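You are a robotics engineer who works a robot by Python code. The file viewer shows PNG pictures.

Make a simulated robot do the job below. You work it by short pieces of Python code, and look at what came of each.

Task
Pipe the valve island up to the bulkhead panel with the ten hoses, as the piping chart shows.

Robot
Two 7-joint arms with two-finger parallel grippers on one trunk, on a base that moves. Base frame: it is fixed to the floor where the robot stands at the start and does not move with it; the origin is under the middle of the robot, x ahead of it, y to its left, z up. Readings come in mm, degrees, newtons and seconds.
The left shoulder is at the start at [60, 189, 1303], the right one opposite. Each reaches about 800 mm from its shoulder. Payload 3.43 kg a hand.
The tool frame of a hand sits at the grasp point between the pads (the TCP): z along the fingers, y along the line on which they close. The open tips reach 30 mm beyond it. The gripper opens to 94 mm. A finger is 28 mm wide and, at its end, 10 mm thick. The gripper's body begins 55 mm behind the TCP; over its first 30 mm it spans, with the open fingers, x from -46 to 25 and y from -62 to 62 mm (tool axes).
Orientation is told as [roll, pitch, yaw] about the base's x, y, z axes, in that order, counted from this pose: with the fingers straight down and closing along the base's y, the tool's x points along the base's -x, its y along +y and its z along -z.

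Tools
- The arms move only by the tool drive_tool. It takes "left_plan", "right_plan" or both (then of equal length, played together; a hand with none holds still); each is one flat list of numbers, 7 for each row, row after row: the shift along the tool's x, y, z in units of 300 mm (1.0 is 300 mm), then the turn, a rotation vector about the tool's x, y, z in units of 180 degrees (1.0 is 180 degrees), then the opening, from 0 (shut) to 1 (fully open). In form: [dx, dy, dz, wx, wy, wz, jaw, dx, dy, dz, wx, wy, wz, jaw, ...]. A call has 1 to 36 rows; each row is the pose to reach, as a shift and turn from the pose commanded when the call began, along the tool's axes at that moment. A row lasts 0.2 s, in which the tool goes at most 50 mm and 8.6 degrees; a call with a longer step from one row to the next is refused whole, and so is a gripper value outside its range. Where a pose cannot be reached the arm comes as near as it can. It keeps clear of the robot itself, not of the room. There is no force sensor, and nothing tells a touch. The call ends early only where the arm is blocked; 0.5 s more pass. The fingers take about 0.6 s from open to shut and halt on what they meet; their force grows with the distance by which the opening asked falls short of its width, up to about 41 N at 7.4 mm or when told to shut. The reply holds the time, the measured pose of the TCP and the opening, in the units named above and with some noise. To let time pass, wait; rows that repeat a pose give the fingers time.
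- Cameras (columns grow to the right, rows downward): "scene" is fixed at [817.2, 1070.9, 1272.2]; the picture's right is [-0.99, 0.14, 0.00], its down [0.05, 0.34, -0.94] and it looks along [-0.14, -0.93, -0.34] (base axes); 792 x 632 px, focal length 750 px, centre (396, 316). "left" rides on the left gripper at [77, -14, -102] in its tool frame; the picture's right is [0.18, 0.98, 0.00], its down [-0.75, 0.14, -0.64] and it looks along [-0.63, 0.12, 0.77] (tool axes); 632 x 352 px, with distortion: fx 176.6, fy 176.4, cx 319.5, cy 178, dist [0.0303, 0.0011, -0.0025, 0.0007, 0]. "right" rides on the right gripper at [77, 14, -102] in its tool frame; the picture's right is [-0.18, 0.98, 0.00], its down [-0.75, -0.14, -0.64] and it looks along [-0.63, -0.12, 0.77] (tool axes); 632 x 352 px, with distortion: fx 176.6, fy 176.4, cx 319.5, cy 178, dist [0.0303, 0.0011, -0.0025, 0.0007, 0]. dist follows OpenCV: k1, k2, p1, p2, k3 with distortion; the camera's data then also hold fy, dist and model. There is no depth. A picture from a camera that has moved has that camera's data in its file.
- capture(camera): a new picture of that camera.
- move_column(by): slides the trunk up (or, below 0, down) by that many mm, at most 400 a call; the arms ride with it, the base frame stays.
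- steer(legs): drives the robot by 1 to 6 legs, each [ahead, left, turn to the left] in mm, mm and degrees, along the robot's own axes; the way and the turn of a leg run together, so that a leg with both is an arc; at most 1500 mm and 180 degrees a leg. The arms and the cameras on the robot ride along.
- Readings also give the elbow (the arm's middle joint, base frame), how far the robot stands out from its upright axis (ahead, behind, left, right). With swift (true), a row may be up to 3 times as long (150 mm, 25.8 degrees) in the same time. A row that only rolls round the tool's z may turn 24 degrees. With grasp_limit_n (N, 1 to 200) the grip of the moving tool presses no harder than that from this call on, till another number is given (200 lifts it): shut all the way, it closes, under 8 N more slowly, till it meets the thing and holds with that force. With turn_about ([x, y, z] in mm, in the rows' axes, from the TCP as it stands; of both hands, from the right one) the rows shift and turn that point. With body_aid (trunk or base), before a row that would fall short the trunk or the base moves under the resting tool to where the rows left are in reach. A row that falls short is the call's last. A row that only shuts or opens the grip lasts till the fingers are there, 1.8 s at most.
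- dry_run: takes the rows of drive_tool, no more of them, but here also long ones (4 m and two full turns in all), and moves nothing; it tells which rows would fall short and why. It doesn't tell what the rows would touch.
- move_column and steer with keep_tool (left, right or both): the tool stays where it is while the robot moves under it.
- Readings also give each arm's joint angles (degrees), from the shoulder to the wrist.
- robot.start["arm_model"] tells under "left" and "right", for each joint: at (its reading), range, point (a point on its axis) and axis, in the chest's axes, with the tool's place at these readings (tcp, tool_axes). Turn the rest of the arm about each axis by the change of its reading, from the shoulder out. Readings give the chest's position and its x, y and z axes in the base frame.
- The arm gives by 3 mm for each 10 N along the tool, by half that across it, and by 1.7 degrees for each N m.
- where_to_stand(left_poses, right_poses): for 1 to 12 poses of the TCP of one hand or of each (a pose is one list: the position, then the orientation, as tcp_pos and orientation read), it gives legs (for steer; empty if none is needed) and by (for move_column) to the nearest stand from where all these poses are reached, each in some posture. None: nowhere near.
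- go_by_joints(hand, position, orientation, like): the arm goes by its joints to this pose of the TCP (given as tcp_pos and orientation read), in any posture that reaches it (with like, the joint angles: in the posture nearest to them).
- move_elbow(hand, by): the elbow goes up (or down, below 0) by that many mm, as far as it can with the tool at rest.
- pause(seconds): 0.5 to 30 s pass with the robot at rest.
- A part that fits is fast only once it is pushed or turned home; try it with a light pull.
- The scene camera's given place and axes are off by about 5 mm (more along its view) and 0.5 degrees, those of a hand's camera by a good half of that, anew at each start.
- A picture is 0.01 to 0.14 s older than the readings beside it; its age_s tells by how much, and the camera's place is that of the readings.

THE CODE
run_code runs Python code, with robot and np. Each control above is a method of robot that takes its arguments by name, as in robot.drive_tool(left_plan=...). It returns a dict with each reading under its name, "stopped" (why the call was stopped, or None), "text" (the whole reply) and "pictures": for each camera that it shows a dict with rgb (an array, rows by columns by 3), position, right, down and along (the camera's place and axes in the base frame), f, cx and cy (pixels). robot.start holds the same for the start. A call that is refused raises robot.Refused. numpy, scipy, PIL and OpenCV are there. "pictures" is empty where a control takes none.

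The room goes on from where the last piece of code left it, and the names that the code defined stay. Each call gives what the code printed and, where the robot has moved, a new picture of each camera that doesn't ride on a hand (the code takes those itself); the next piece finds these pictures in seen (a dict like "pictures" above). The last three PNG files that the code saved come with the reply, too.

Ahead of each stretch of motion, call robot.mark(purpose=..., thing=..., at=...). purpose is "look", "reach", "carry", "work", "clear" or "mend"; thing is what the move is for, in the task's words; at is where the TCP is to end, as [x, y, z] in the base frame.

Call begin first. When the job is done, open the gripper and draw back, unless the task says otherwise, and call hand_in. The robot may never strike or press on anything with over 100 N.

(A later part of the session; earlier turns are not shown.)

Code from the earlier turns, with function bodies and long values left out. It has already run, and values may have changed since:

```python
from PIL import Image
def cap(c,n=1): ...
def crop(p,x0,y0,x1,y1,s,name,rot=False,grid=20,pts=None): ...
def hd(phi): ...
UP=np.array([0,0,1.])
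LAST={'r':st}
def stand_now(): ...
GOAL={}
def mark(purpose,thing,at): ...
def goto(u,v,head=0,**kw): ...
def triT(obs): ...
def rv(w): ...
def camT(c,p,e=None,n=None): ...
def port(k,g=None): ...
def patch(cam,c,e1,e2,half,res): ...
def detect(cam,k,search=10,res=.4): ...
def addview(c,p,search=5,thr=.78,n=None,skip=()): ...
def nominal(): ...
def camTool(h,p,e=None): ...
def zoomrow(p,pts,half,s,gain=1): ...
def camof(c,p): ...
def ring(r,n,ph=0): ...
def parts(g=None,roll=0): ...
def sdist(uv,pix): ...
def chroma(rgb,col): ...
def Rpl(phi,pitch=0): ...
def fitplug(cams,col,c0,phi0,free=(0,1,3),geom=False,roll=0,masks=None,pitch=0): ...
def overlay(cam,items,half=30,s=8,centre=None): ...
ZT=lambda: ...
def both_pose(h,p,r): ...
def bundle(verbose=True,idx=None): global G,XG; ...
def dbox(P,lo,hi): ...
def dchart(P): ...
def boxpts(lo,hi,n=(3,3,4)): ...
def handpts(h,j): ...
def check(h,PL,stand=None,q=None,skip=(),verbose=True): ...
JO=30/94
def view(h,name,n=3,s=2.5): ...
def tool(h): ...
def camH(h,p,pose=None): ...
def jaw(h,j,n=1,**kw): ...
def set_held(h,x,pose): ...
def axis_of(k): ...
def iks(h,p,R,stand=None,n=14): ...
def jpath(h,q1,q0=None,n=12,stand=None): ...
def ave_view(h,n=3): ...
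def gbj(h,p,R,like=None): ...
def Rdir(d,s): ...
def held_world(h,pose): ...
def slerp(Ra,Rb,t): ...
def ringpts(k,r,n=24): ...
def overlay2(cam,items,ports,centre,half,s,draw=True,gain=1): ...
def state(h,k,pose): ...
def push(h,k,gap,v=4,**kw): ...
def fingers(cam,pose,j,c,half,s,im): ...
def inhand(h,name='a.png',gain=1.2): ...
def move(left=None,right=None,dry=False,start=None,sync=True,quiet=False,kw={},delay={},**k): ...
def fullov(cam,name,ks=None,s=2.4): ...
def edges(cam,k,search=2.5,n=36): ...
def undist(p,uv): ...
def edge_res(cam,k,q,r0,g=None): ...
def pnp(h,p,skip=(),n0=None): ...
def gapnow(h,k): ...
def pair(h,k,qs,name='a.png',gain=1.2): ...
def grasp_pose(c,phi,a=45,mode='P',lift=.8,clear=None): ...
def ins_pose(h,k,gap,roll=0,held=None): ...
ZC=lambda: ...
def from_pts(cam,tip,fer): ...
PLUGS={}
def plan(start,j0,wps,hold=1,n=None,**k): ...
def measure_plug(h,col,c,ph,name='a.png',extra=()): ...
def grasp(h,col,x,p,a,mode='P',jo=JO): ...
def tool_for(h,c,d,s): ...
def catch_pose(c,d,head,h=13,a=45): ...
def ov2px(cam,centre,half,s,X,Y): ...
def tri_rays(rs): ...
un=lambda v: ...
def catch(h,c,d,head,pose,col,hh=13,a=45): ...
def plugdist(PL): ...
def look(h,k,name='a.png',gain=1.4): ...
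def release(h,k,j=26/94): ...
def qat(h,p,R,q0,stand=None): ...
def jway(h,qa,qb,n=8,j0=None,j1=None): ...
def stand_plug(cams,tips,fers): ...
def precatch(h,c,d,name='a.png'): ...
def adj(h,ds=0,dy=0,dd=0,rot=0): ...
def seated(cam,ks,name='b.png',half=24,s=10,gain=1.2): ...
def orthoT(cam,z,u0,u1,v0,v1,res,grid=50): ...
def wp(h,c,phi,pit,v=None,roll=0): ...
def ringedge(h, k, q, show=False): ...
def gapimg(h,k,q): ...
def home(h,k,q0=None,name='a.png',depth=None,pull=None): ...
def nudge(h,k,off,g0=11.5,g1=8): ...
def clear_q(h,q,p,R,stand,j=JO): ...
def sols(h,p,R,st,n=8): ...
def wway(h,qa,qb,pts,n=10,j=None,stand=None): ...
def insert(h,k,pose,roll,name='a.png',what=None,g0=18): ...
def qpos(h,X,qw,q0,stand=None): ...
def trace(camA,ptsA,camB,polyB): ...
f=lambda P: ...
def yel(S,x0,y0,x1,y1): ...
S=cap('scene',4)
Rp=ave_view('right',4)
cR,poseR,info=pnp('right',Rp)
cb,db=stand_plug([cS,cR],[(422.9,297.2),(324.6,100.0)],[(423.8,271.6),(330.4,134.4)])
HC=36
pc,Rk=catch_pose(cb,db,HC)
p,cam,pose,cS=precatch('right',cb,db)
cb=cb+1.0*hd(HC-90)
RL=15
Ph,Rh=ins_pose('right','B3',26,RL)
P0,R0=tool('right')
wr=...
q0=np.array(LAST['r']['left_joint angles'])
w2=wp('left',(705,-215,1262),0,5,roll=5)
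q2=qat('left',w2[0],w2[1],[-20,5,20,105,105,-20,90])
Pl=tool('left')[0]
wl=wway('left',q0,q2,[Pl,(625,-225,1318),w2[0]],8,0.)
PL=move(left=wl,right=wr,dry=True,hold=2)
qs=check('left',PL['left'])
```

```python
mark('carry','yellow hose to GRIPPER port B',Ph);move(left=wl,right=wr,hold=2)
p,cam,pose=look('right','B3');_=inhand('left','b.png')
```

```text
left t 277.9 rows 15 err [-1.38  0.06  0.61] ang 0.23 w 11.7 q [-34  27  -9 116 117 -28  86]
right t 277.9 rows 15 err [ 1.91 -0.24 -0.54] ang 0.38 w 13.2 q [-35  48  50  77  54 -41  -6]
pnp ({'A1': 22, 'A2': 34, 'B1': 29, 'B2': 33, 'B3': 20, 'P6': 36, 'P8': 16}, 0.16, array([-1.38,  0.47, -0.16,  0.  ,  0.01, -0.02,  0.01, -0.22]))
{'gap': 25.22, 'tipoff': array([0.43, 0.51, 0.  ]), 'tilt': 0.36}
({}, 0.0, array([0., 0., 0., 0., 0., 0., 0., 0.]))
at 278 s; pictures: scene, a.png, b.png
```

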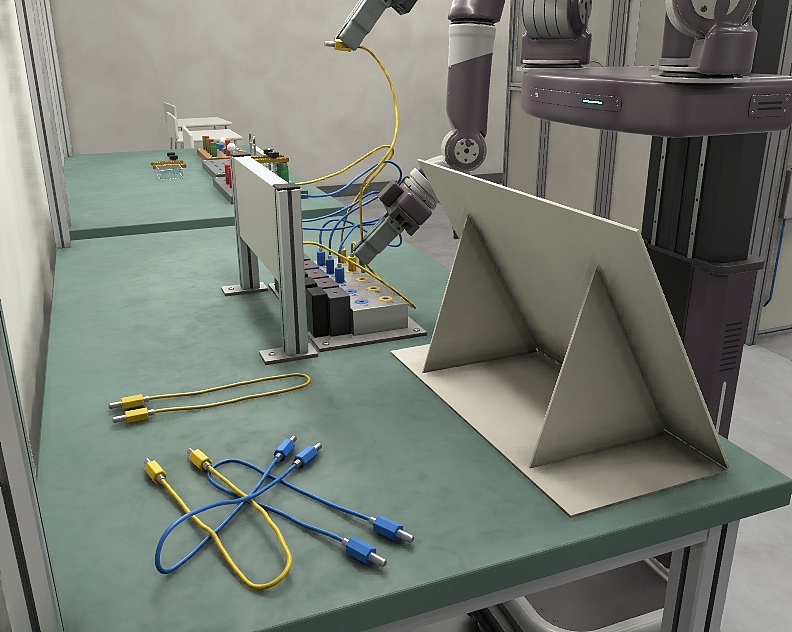

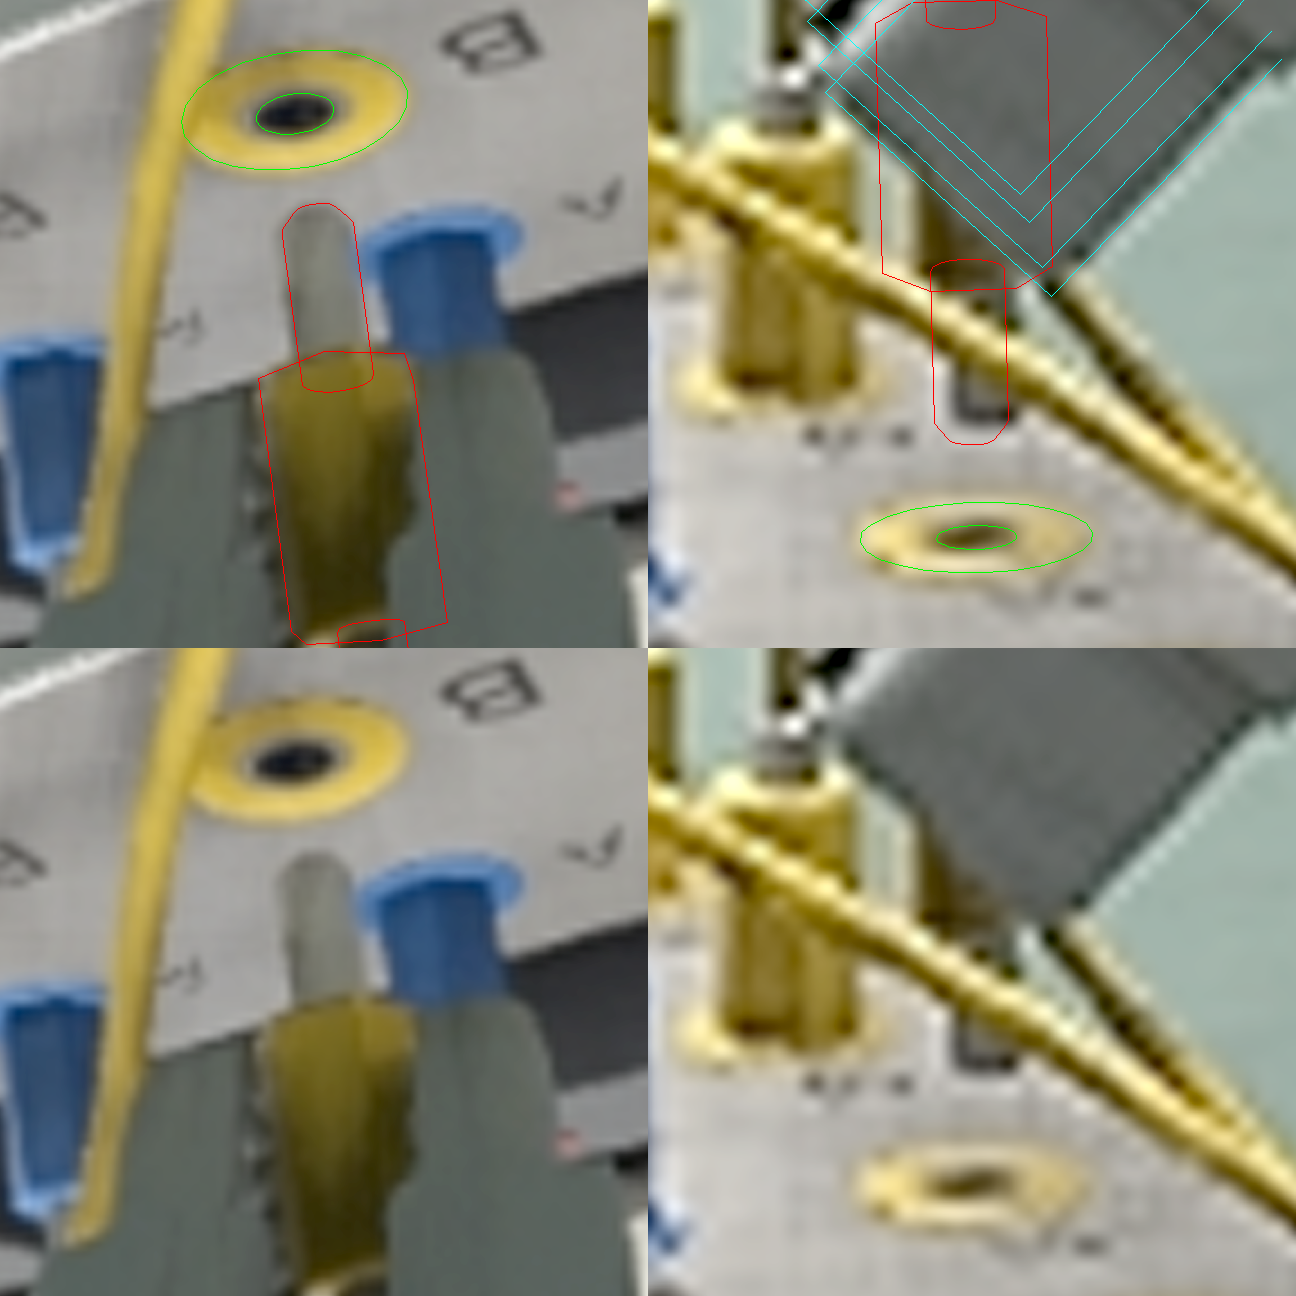

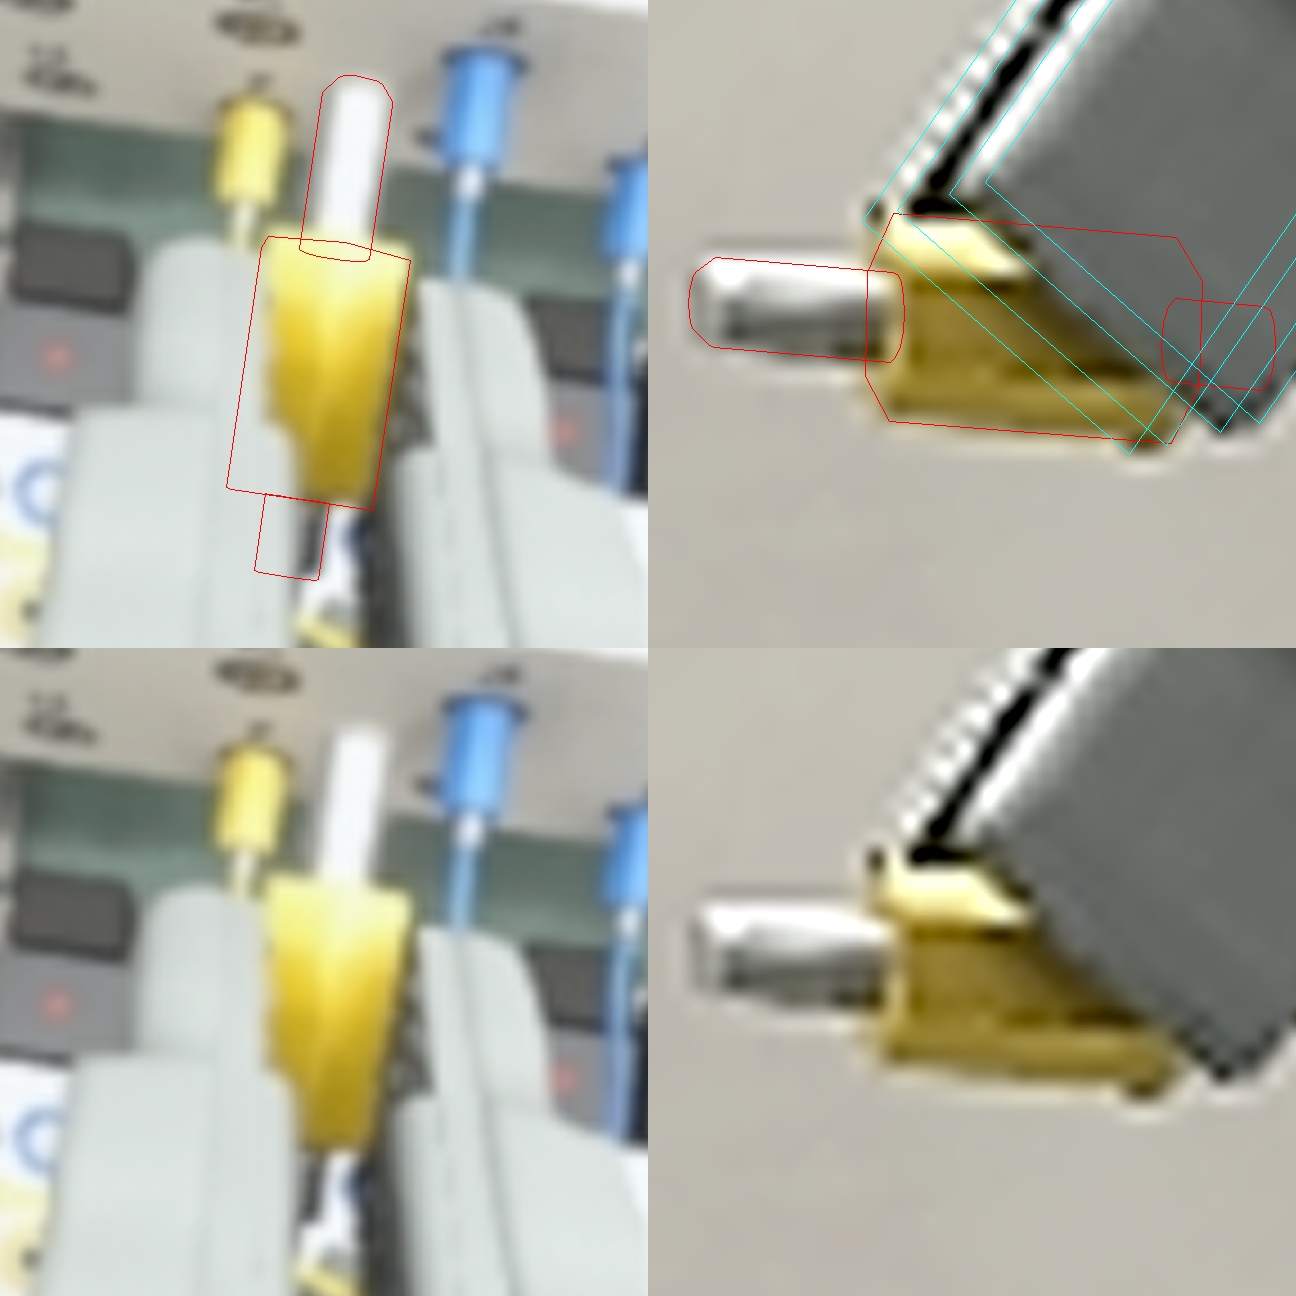

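```python
adj('right',ds=1.6,dd=-.9)
ok=insert('right','B3',pose,RL,what='yellow hose plug into GRIPPER port B');print(ok)
```

```text
cmd gap 18.0 {'gap': 18.8, 'tipoff': array([0.28, 0.17, 0.  ]), 'tilt': 0.37} rings 6 0.16 reading 18.46
   cmd gap 8.5 {'gap': 11.0, 'tipoff': array([0.06, 0.29, 0.  ]), 'tilt': 0.5} rings 6 0.17 reading 11.3
   cmd gap -7.25 {'gap': 0.65, 'tipoff': array([0.05, 0.21, 0.  ]), 'tilt': 0.98} rings 5 0.18 reading 0.86
   cmd gap 2.4 {'gap': 0.74, 'tipoff': array([-0.06,  0.27,  0.  ]), 'tilt': 0.28} rings 5 0.2 reading 1.18
pulled: moved 0.09 t 282.5 ring edge [0.57, 0.14]
True
at 283 s; pictures: scene, a.png
```

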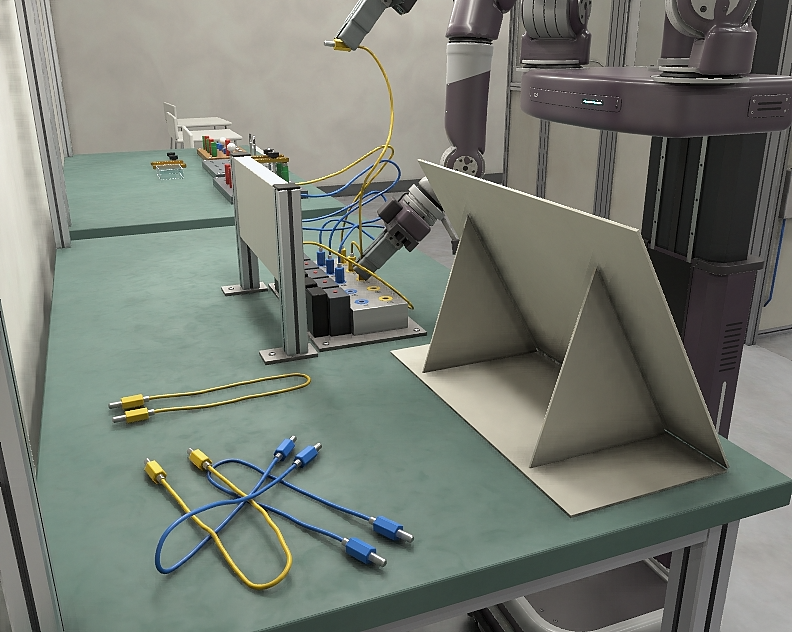

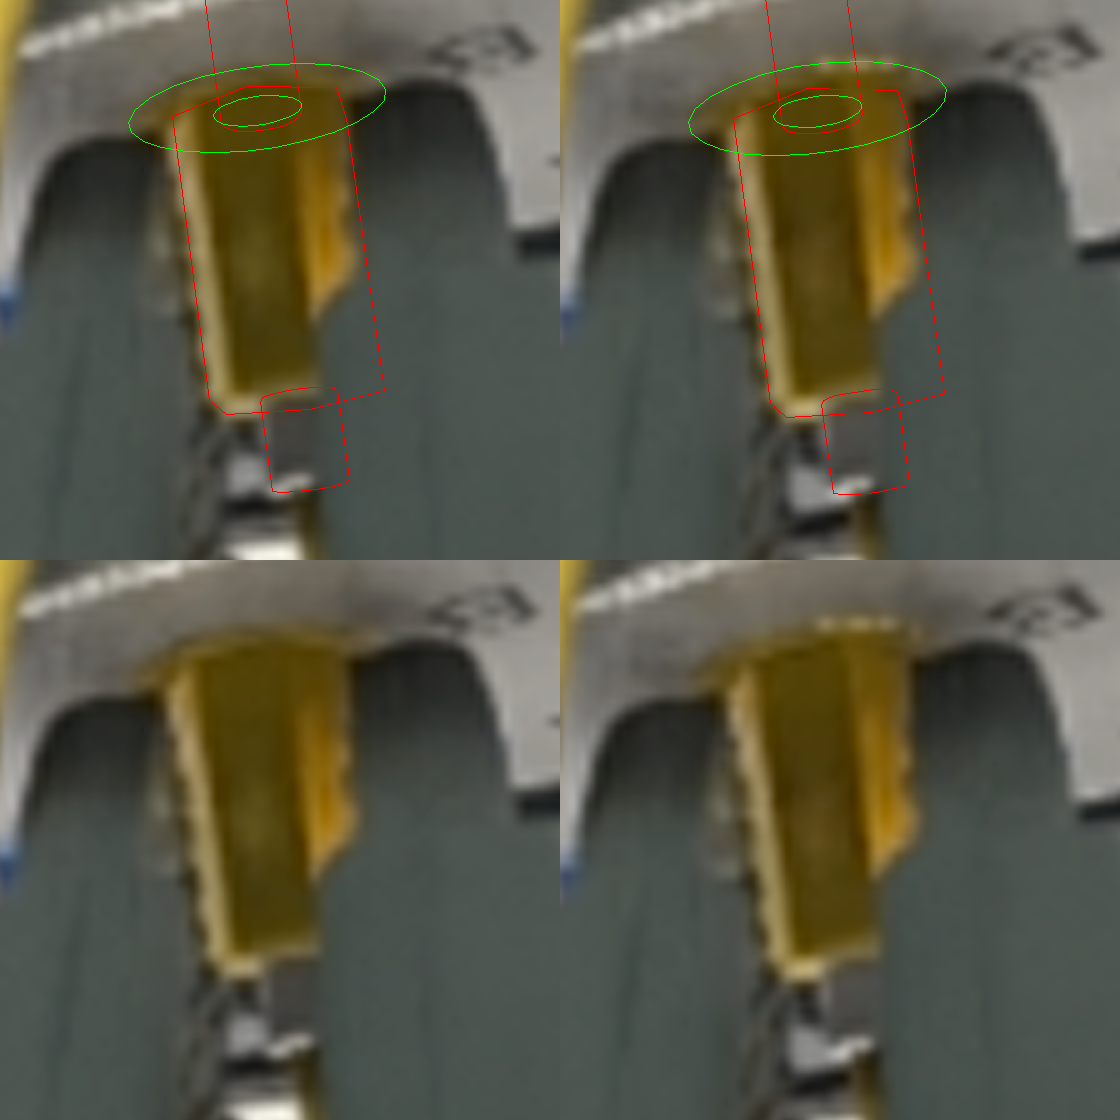

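```python
P,R=GOAL['right'];mark('clear','yellow hose plug in GRIPPER port B',P-60*R[:,2]);release('right','B3')
P,R=GOAL['right'];s0=stand_now()
Rc_=catch_pose(np.array([560,-135,886.]),-UP,40)[1]
wr=[(P-40*R[:,2],R,None,30),((560,-222,990),slerp(R,Rc_,.35),JO),((512,-290,990),Rc_,45/94),((508,-370,1010),Rc_,45/94)]
RR=5;Ph,Rh=ins_pose('left','P4',28,RR)
wl=[(Ph+[-22,12,80],Rh,0),(Ph+[-8,0,15],Rh,0,30),(Ph,Rh,0,12)]
kw_=dict(hold=2,delay={'left':7},sync=False)
PL=move(left=wl,right=wr,dry=True,**kw_);check('left',PL['left']);check('right',PL['right'])
for a in (55,60):
  pg,Rg=grasp_pose(*PLUGS['L1a'],a,'P')
  for st in ((395,50,0,1305),(395,50,0,1240),(395,50,0,1200)): print(a,st,sols('left',pg,Rg,st,12))
```

```text
right released 26.1 None
19 rows: every row is in reach
left ik worst 0.1 end q [-36  67  -6  83 112 -26  96] near: []
right ik worst 0.3 end q [ 21  24  70 104 -49 -56 -20] near: [(('fing', 'block'), 5, 0)]
55 (395, 50, 0, 1305) [([4, 101, 10, 15, -160, -84, -150], (42, 'arm/chart'))]
55 (395, 50, 0, 1240) [([4, 78, 22, 30, -159, -79, -152], (45, 'arm/chart'))]
55 (395, 50, 0, 1200) [([4, 70, 23, 38, -159, -79, -152], (30, 'arm/chart'))]
60 (395, 50, 0, 1305) [([3, 88, 21, 23, -161, -73, -151], (62, 'body/table'))]
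60 (395, 50, 0, 1240) [([3, 72, 26, 37, -161, -71, -152], (57, 'arm/chart'))]
60 (395, 50, 0, 1200) [([3, 65, 25, 45, -161, -71, -152], (39, 'arm/chart'))]
at 283 s; pictures: scene
```

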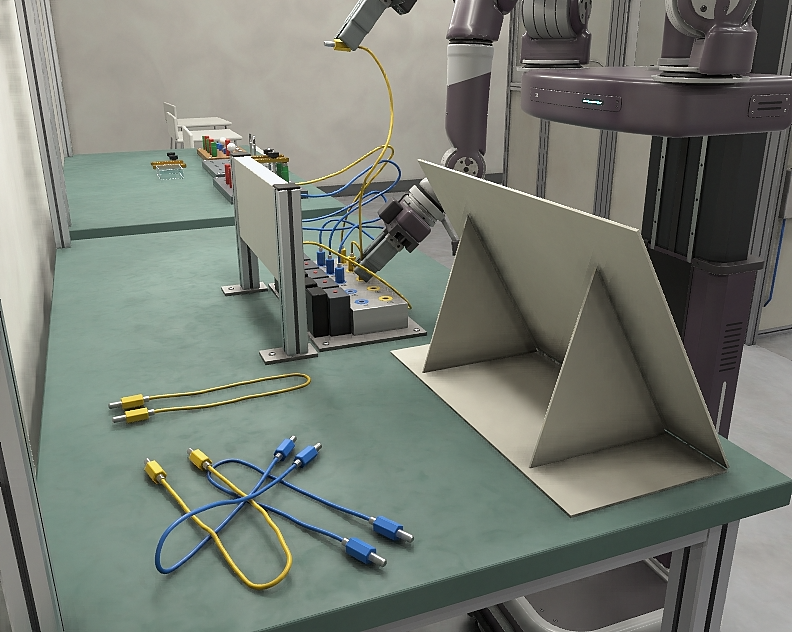

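```python
pk=np.array([610,-505,1250.]);qk,Rk_=qpos('right',pk,[0,-18,0],[10,10,25,115])
wr=[(P-40*R[:,2],R,None,30),((560,-222,990),slerp(R,Rc_,.35),JO),((514,-295,1005),Rc_,45/94),((525,-420,1130),slerp(Rc_,Rk_,.25),45/94),(pk,Rk_,45/94)]
PL=move(left=wl,right=wr,dry=True,**kw_);qs=check('right',PL['right']);print(qs[::3].round())
if PL['ok']:
    mark('carry','yellow hose to panel port 4',Ph);move(left=wl,right=wr,**kw_)
    p=ave_view('left');cam,pose,info=pnp('left',p);print(info,state('left','P4',pose))
    it=[held_world('left',pose)]
    Image.fromarray(np.hstack([overlay2(cam,it,['P4'],it[0][0]+[20,0,0],44,8,d,1.2) for d in (True,False)])).save('a.png');fullov(cam,'b.png')
```

```text
22 rows: every row is in reach
right ik worst 0.2 end q [ 15 -12  38 123   0 -14   0] near: [(('fing', 'block'), 6, 0)]
[[-36.  53.  49.  73.  55. -42.  -6.]
 [-43.  37.  60.  87.  42. -48.   3.]
 [-30.  26.  71.  98.   8. -60.   3.]
 [ -1.  20.  72. 107. -29. -60. -12.]
 [ 23.   3.  57. 126. -47. -49.  -6.]
 [ 22.  -6.  44. 131. -37. -36.   9.]
 [ 16. -12.  38. 124.  -6. -16.   4.]
 [ 15. -12.  38. 123.  -0. -14.   0.]]
left t 288.3 rows 22 err [-1.27 -2.74  0.79] ang 0.45 w 11.7 q [-37  65  -4  81 112 -26  96]
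right t 288.3 rows 22 err [-0.03 -1.72  0.09] ang 0.28 w 45.4 q [ 16 -11  36 124  -3 -14   2]
({'A1': 31, 'A2': 36, 'B1': 14, 'B2': 23, 'P1': 31, 'P2': 30, 'P4': 35, 'P6': 18, 'P8': 12}, 0.1, array([ 0.69, -0.12, -0.02, -0.07,  0.02, -0.03,  0.05, -0.03])) {'gap': 28.47, 'tipoff': array([ 0.03, -2.96,  1.12]), 'tilt': 0.42}
at 288 s; pictures: scene, a.png, b.png
```

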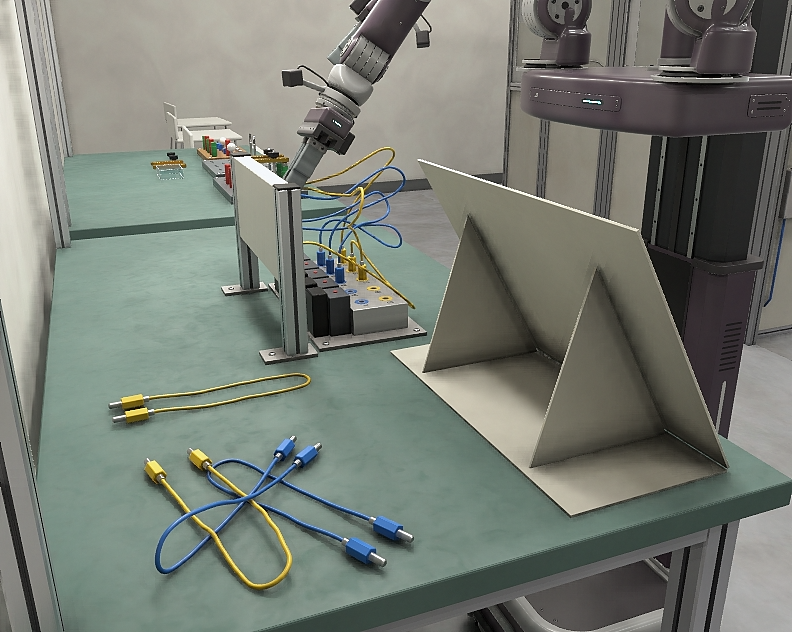

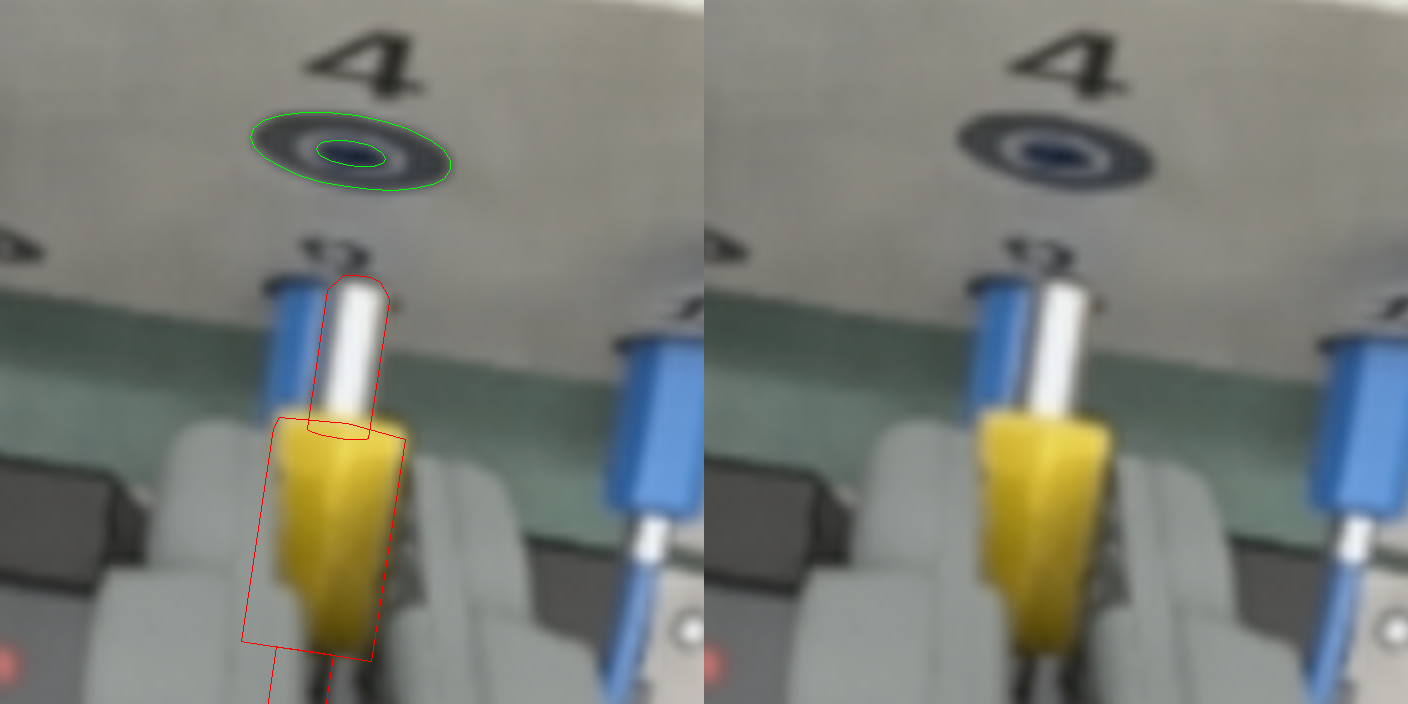

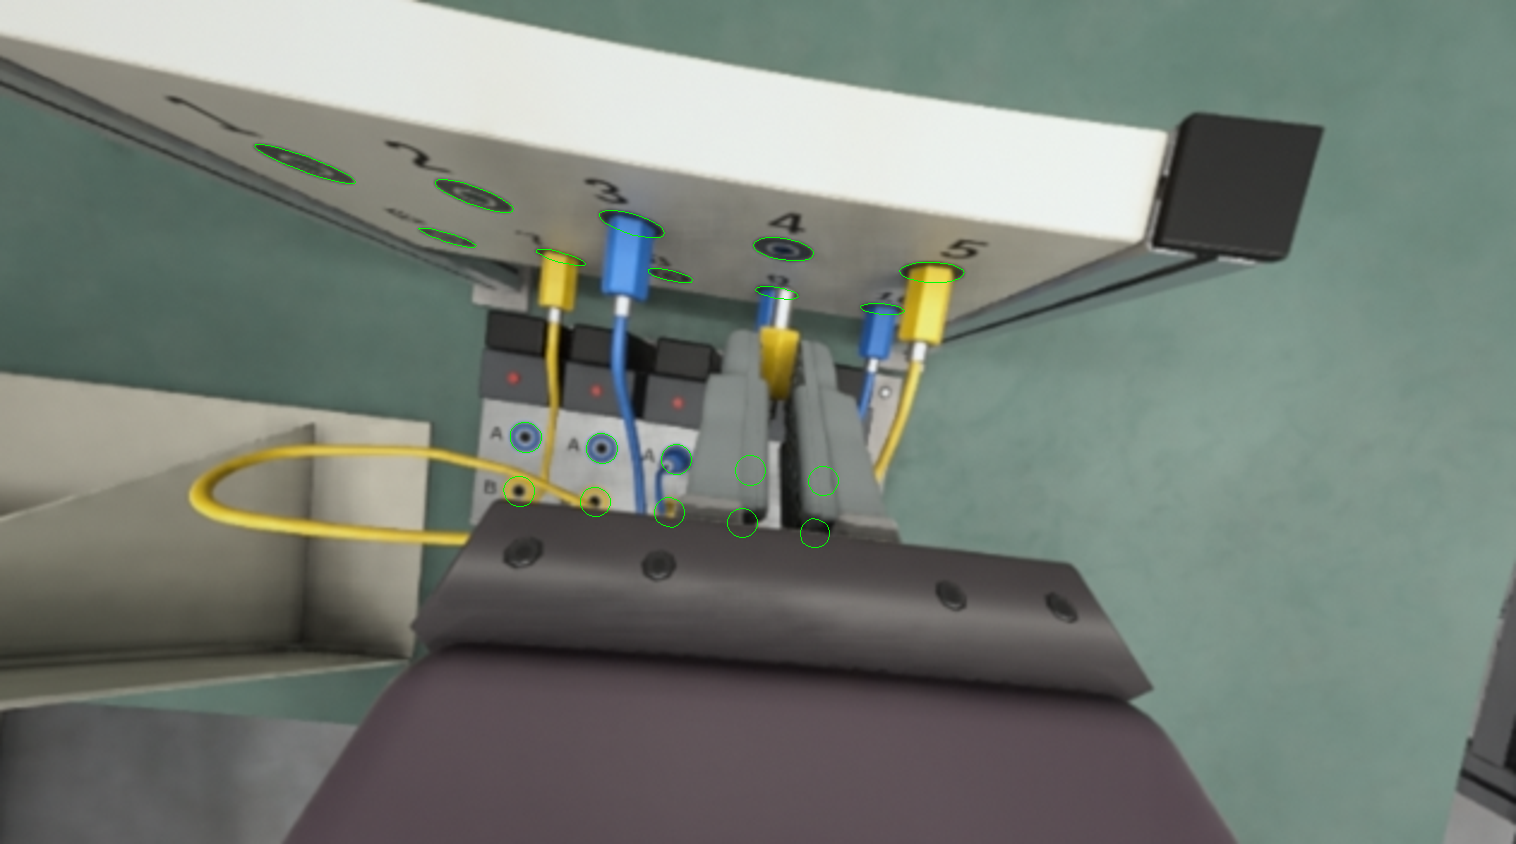

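```python
ok=insert('left','P4',pose,RR,what='yellow hose plug into panel port 4');print(ok)
```

```text
cmd gap 18.0 {'gap': 16.71, 'tipoff': array([-0.01,  0.91, -0.8 ]), 'tilt': 0.37} rings 5 0.11 reading 15.7
   cmd gap 8.5 {'gap': 8.96, 'tipoff': array([ 0.  , -0.28,  0.59]), 'tilt': 0.34} rings 4 0.08 reading 8.88
   cmd gap -6.46 {'gap': 0.8, 'tipoff': array([-0.  ,  0.02,  0.72]), 'tilt': 0.92} rings 2 0.06 reading 0.93
   cmd gap 2.36 {'gap': 0.91, 'tipoff': array([ 0.  , -0.27,  1.19]), 'tilt': 0.32} rings 2 0.05 reading 0.68
pulled: moved 0.11 t 293.5 ring edge 
True
at 294 s; pictures: scene, a.png
```

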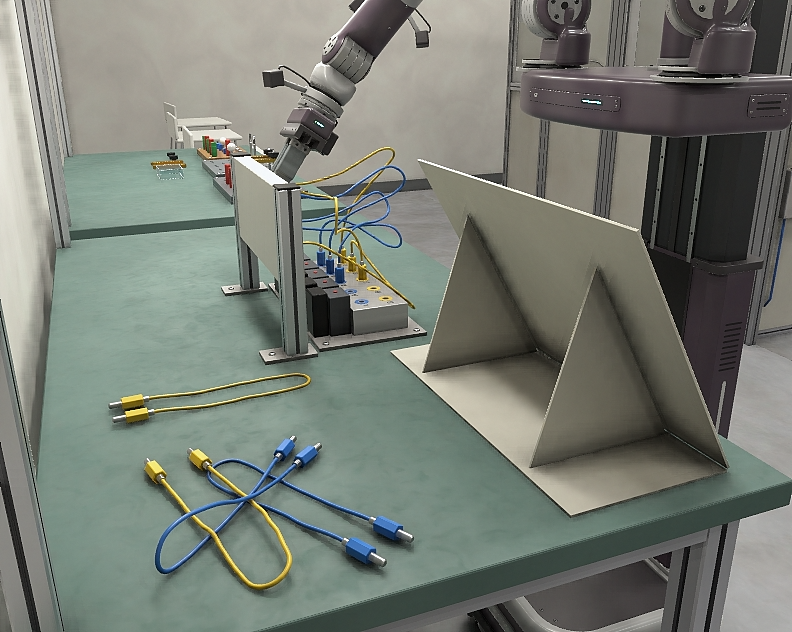

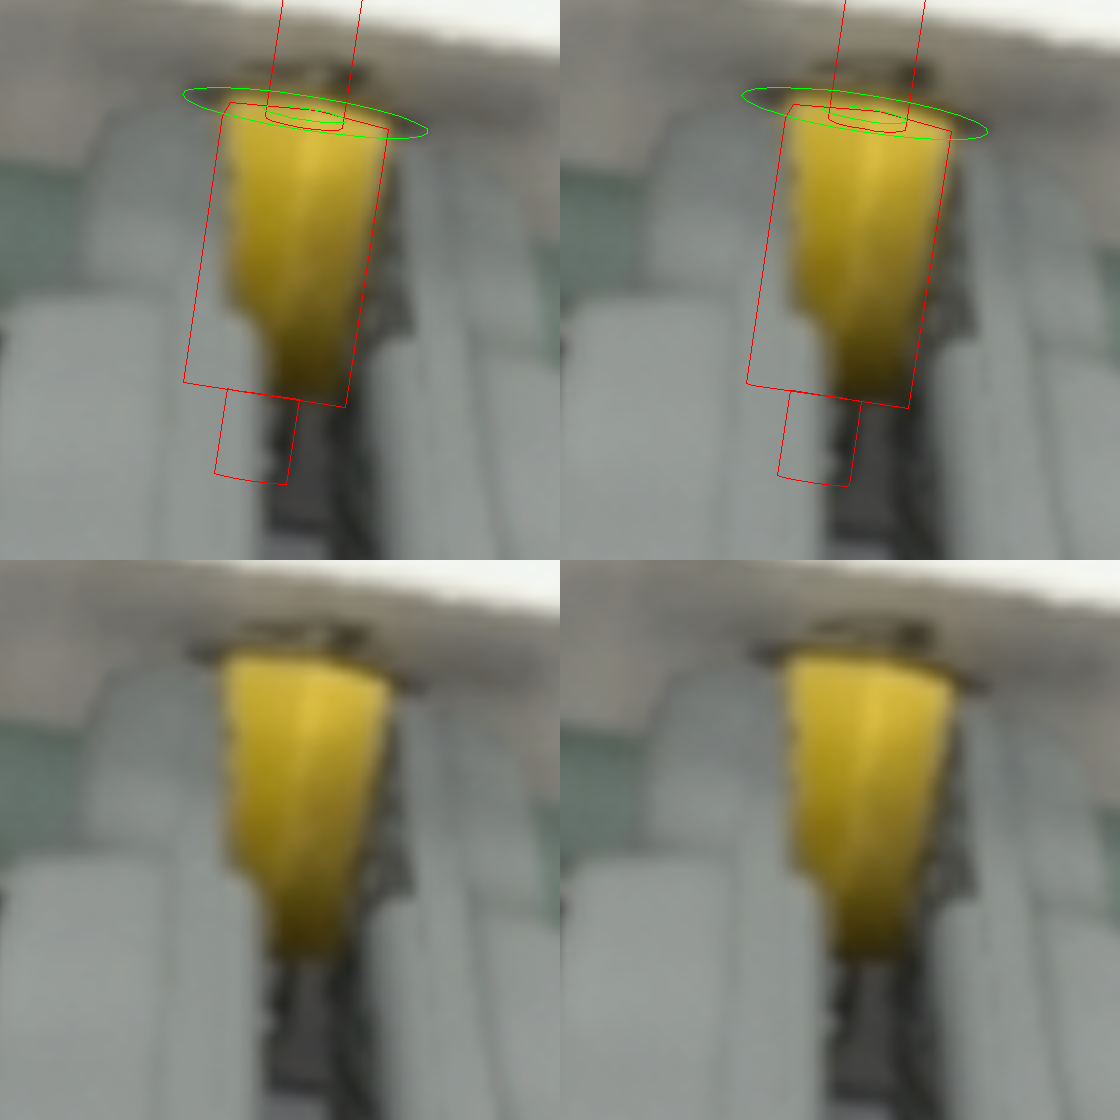

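```python
P,R=GOAL['left'];mark('clear','yellow hose plug in panel port 4',P-60*R[:,2]);release('left','P4')
p=ave_view('left');cam,pose,info=pnp('left',p);seated(cam,['P4','P5','P3'],'a.png',half=30,s=8)
for a in (75,80,85,90):
  pg,Rg=grasp_pose(*PLUGS['L1a'],a,'M');Hh=dict(c=Rg.T@(PLUGS['L1a'][0]-pg),d=Rg.T@hd(PLUGS['L1a'][1]))
  for st in ((390,0,0,1320),(360,0,0,1320)): print(a,st,sols('left',pg,Rg,st,10))
  for st in ((183,-200,0,1320),(183,-260,0,1320),(220,-200,0,1320)): print('    P2',st,sols('left',*ins_pose('left','P2',-5,0,Hh),st,6))
```

```text
left released 26.5 None
75 (390, 0, 0, 1320) [([5, 79, 18, 50, 12, 46, -153], (80, 'body/table'))]
75 (360, 0, 0, 1320) [([5, 91, 0, 49, 11, 52, -151], (71, 'arm/chart'))]
    P2 (183, -200, 0, 1320) [([-20, 63, 7, 60, -9, 37, 27], (45, 'body/panel'))]
    P2 (183, -260, 0, 1320) [([-14, 58, 9, 66, -7, 32, 20], (45, 'body/panel'))]
    P2 (220, -200, 0, 1320) [([-22, 54, 12, 71, -11, 29, 32], (45, 'body/panel'))]
80 (390, 0, 0, 1320) [([4, 75, 20, 56, 10, 38, -151], (83, 'body/table'))]
80 (360, 0, 0, 1320) [([3, 83, 13, 48, 9, 45, -149], (83, 'body/table'))]
    P2 (183, -200, 0, 1320) [([-20, 67, 4, 54, -5, 46, 23], (43, 'body/panel'))]
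    P2 (183, -260, 0, 1320) [([-14, 62, 6, 61, -4, 41, 17], (43, 'body/panel'))]
    P2 (220, -200, 0, 1320) [([-21, 58, 9, 66, -6, 38, 26], (43, 'body/panel'))]
85 (390, 0, 0, 1320) [([2, 73, 21, 62, 7, 29, -146], (85, 'body/table'))]
85 (360, 0, 0, 1320) [([2, 79, 15, 54, 5, 36, -145], (85, 'body/table'))]
    P2 (183, -200, 0, 1320) []
    P2 (183, -260, 0, 1320) [([-13, 68, 3, 53, -1, 51, 14], (40, 'body/panel'))]
    P2 (220, -200, 0, 1320) [([-20, 63, 6, 60, -2, 46, 22], (40, 'body/panel'))]
90 (390, 0, 0, 1320) [([0, 72, 18, 69, 0, 21, -139], (86, 'body/table'))]
90 (360, 0, 0, 1320) [([0, 77, 14, 61, 0, 28, -139], (86, 'body/table'))]
    P2 (183, -200, 0, 1320) []
    P2 (183, -260, 0, 1320) []
    P2 (220, -200, 0, 1320) []
at 294 s; pictures: scene, a.png
```

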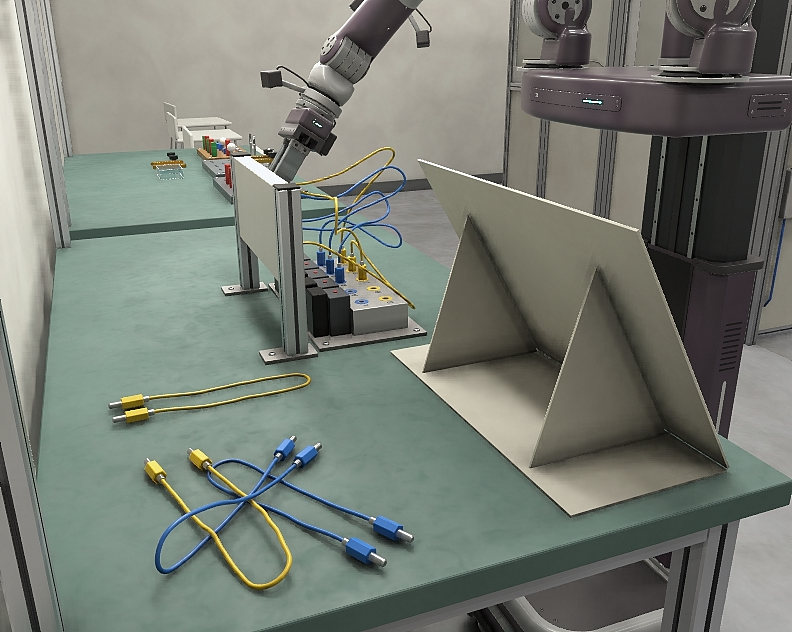

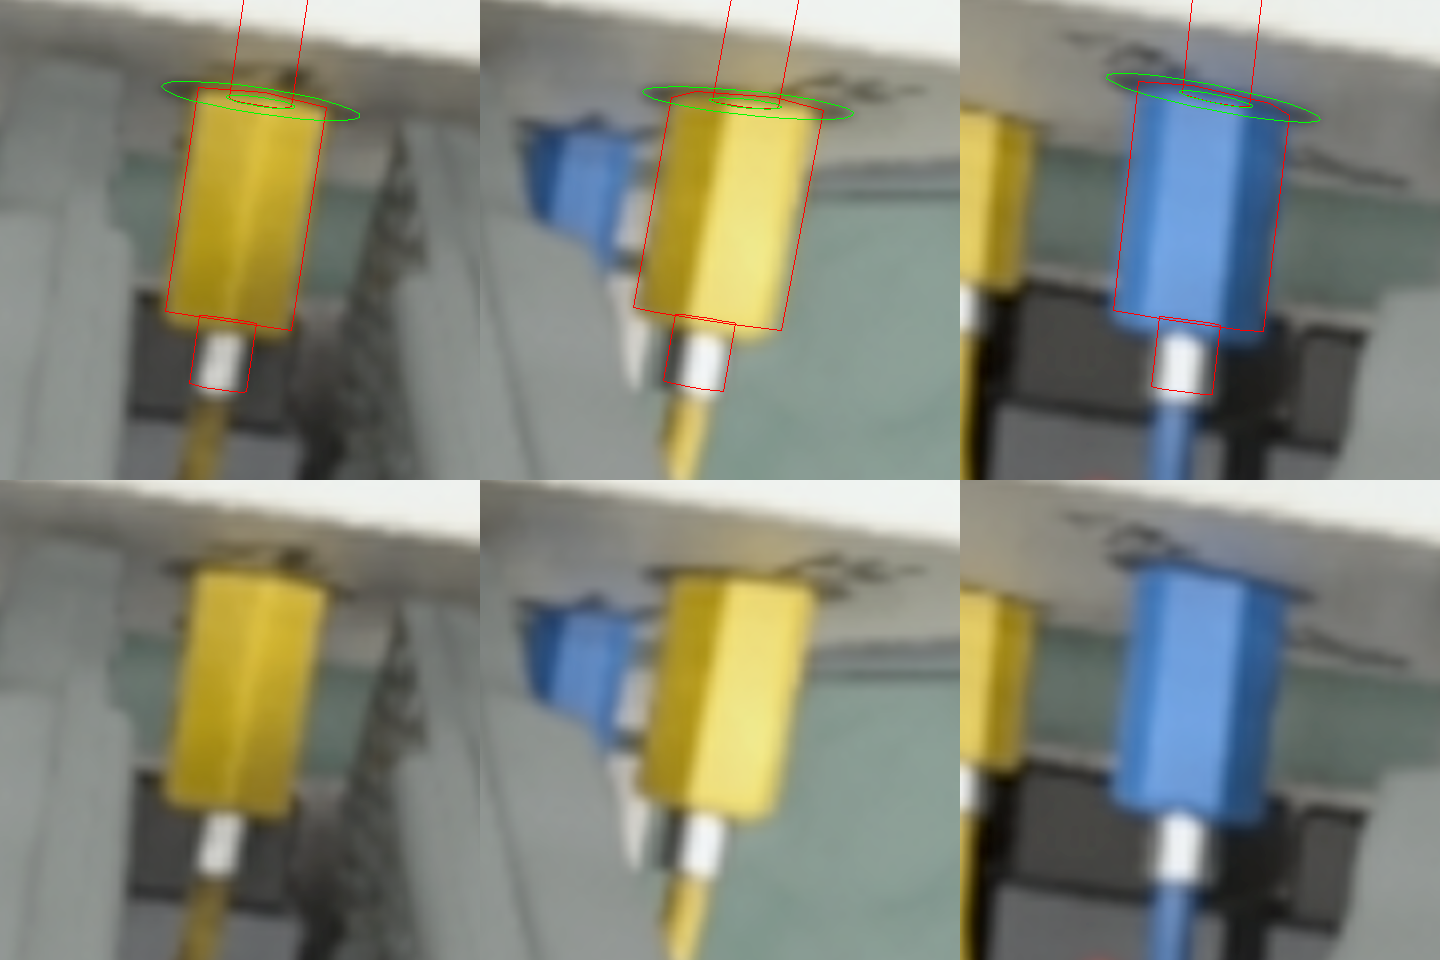

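```python
AL=77;cB,phB=PLUGS['L1a'];pg,Rg=grasp_pose(cB,phB,AL,'M');stP=(385,0,0,1320)
P,R=GOAL['left'];q0=np.array(LAST['r']['left_joint angles']);p1=P-55*R[:,2];q1=qat('left',p1,R,q0)
pk=np.array([672,-30,1215.]);qk,Rk_=qpos('left',pk,[20,40,-95],[5,30,15,100]);print(q1.round(),qk.round(),Rk_.round(2))
wl=[(p1,R,None,30)]+wway('left',q1,qk,[p1,(715,-255,1195),(690,-140,1225),pk],12,20/94)
PL=move(left=wl,dry=True,w=15,v=60);qs=check('left',PL['left']);print(qs[::3].round())
```

```text
[-37.  60.  -6.  84. 119. -28.  88.] [  6.  22.  15.  97.  20.  40. -95.] [[-0.24  0.96  0.15]
 [ 0.94  0.27 -0.21]
 [-0.24  0.09 -0.97]]
22 rows: left hand would fall short: row 16, 17, 18, 19, 20, 21, 22 (row 16: joint 5 at its end (1 is at the shoulder); short by 6.0 mm and 99.0 degrees; another posture of the arm reaches the last pose; with body_aid the robot looks for a place from which the rows are in reach)
left ik worst 0.3 end q [  6  15  29  88  19  42 -94] near: [(('fing', 'panel'), 4, 0)]
[[-35.  69.  -7.  75. 122. -27.  83.]
 [-36.  56.  -5.  90. 113. -24.  78.]
 [-31.  44.  -4. 104.  95. -13.  50.]
 [-23.  33.   1. 111.  67.  -1.  28.]
 [-13.  16.  24. 101.  52.  13.  -9.]
 [ -3.  12.  29.  96.  39.  27. -47.]
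 [  4.  14.  29.  90.  24.  39. -83.]
 [  6.  15.  29.  88.  19.  42. -94.]]
at 294 s; pictures: scene
```

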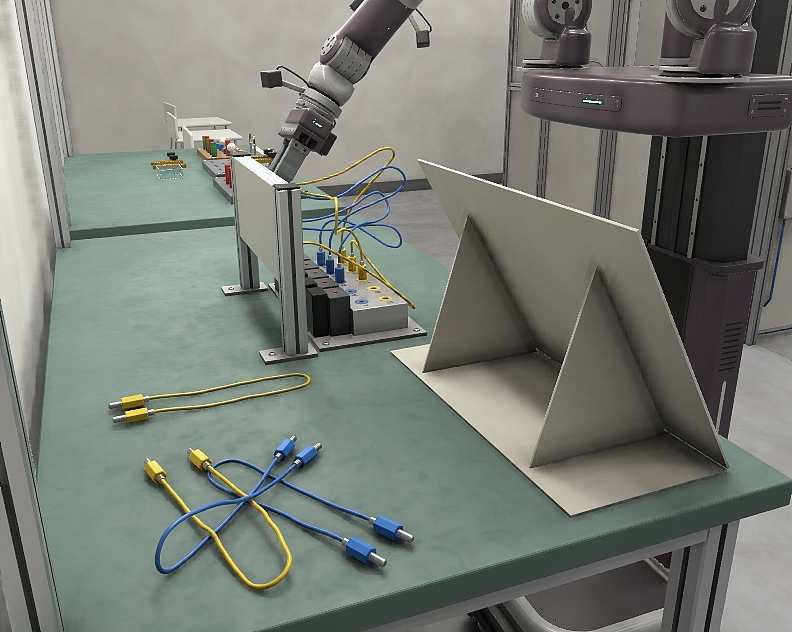

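```python
p1=P-55*R[:,2];p2=p1+[-12,20,65];q2=qat('left',p2,R,q0)
pk=np.array([675,-25,1215.]);qk,Rk_=qpos('left',pk,[14,42,-140],[6,20,20,95])
jp=jpath('left',qk,q0=q2,n=16);print(np.array([a for a,b in jp]).round()[::2]);check('left',[(a,b,.2) for a,b in jp],q=q2)
wl=[(p1,R,None,30),(p2,R,20/94)]
PL=move(left=wl,dry=True)
```

```text
[[ 740. -287. 1184.]
 [ 775. -270. 1208.]
 [ 797. -251. 1226.]
 [ 804. -231. 1238.]
 [ 798. -206. 1241.]
 [ 781. -174. 1238.]
 [ 754. -133. 1230.]
 [ 718.  -83. 1221.]
 [ 675.  -25. 1215.]]
left ik worst 0.2 end q [   5   15   32   84   13   44 -139] near: []
7 rows: every row is in reach
at 294 s; pictures: scene
```

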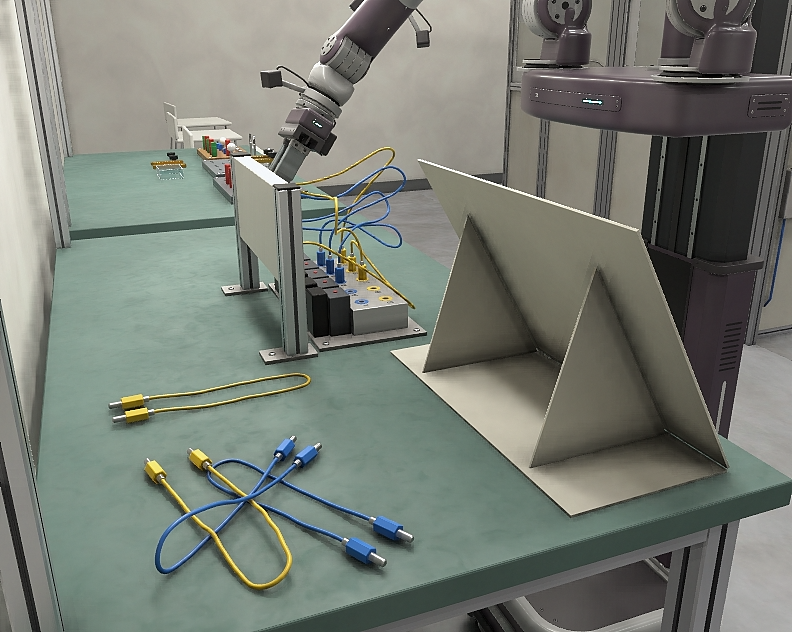

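```python
move(left=wl)
mark('reach','blue hose plug behind the chart',pg+[0,0,45])
gbj('left',pk,Rk_,qk)
S=cap('scene',4);cS=camT('scene',S);crop(S,290,130,450,350,5,'a.png')
goto(385,0,0)
P0,R0=tool('left')
wl=[(pg+[0,0,45],Rg,20/94)]
PL=move(left=wl+[(pg,Rg,20/94)],dry=True);qs=check('left',PL['left']);print(qs[::2].round())
```

```text
left t 296.0 rows 7 err [-2.01 -0.88  0.03] ang 0.45 w 20.8 q [-37  49  -6  92 124 -29  82]
left t 300.6 None err [-0.34 -0.07 -0.79] 0.39 q [   4   19   22   91   14   42 -139]
t 303.1 stopped None stand [ 384.8    3.9    0.  1323.6]
  left [ 878.33  193.19 1214.95] z [ 0.12 -0.15 -0.98] x [ 0.59  0.81 -0.05] w 20.8 q [   4   19   22   91   14   42 -139]
  right [ 816.25 -287.5  1250.73] z [ 0.68 -0.19 -0.71] x [-0.68  0.19 -0.71] w 45.4 q [ 16 -11  36 124  -3 -14   2]
11 rows: every row is in reach
left ik worst 0.2 end q [   4   79   19   50   12   44 -151] near: [(('fing', 'table'), 0, 9)]
[[   5.   21.   22.   89.   14.   42. -141.]
 [   5.   31.   25.   85.   15.   40. -145.]
 [   4.   45.   25.   76.   14.   39. -149.]
 [   4.   62.   23.   63.   13.   41. -151.]
 [   4.   77.   19.   51.   12.   44. -151.]
 [   4.   79.   19.   50.   12.   44. -151.]]
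at 303 s; pictures: scene, a.png
```

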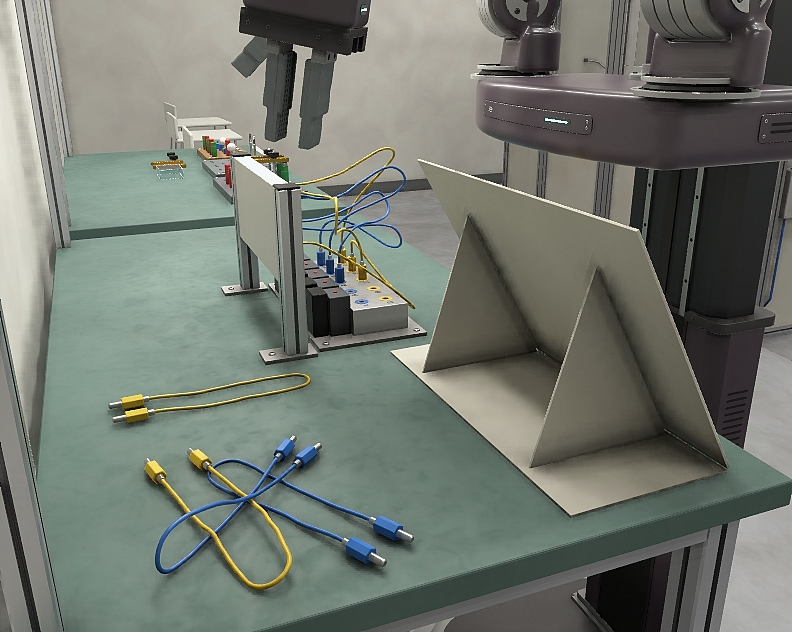

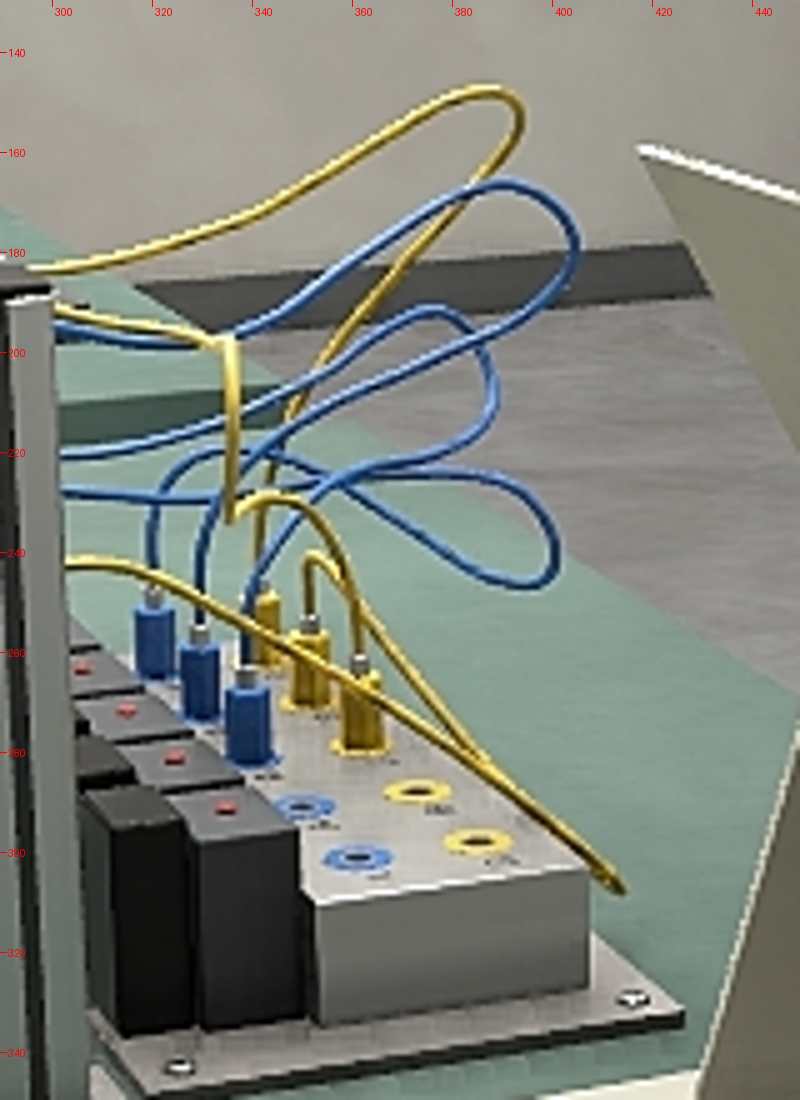

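```python
move(left=wl,hold=2)
p=ave_view('left');cam=camT('left',p)
x=np.r_[cB,phB,0,13.2,23,0];c2,ph2=PLUGS['L1b']
im=overlay2(cam,[(cB,Rpl(phB)),(c2,Rpl(ph2))],[],(cB+c2)/2,40,10);im0=overlay2(cam,[],[],(cB+c2)/2,40,10,False)
Image.fromarray(np.hstack([im,im0])).save('a.png');Image.fromarray(p['rgb']).resize((1264,704),Image.BICUBIC).save('b.png')
xa,e=fitplug([cam],'blue',cB,phB);print(xa[:4],e)
```

```text
left t 305.6 rows 11 err [-0.45 -1.86  2.46] ang 0.35 w 20.8 q [   3   68   22   58   11   43 -151]
[ 884.97  187.75  867.55 -141.52] 0.151922205306002
at 306 s; pictures: scene, a.png, b.png
```

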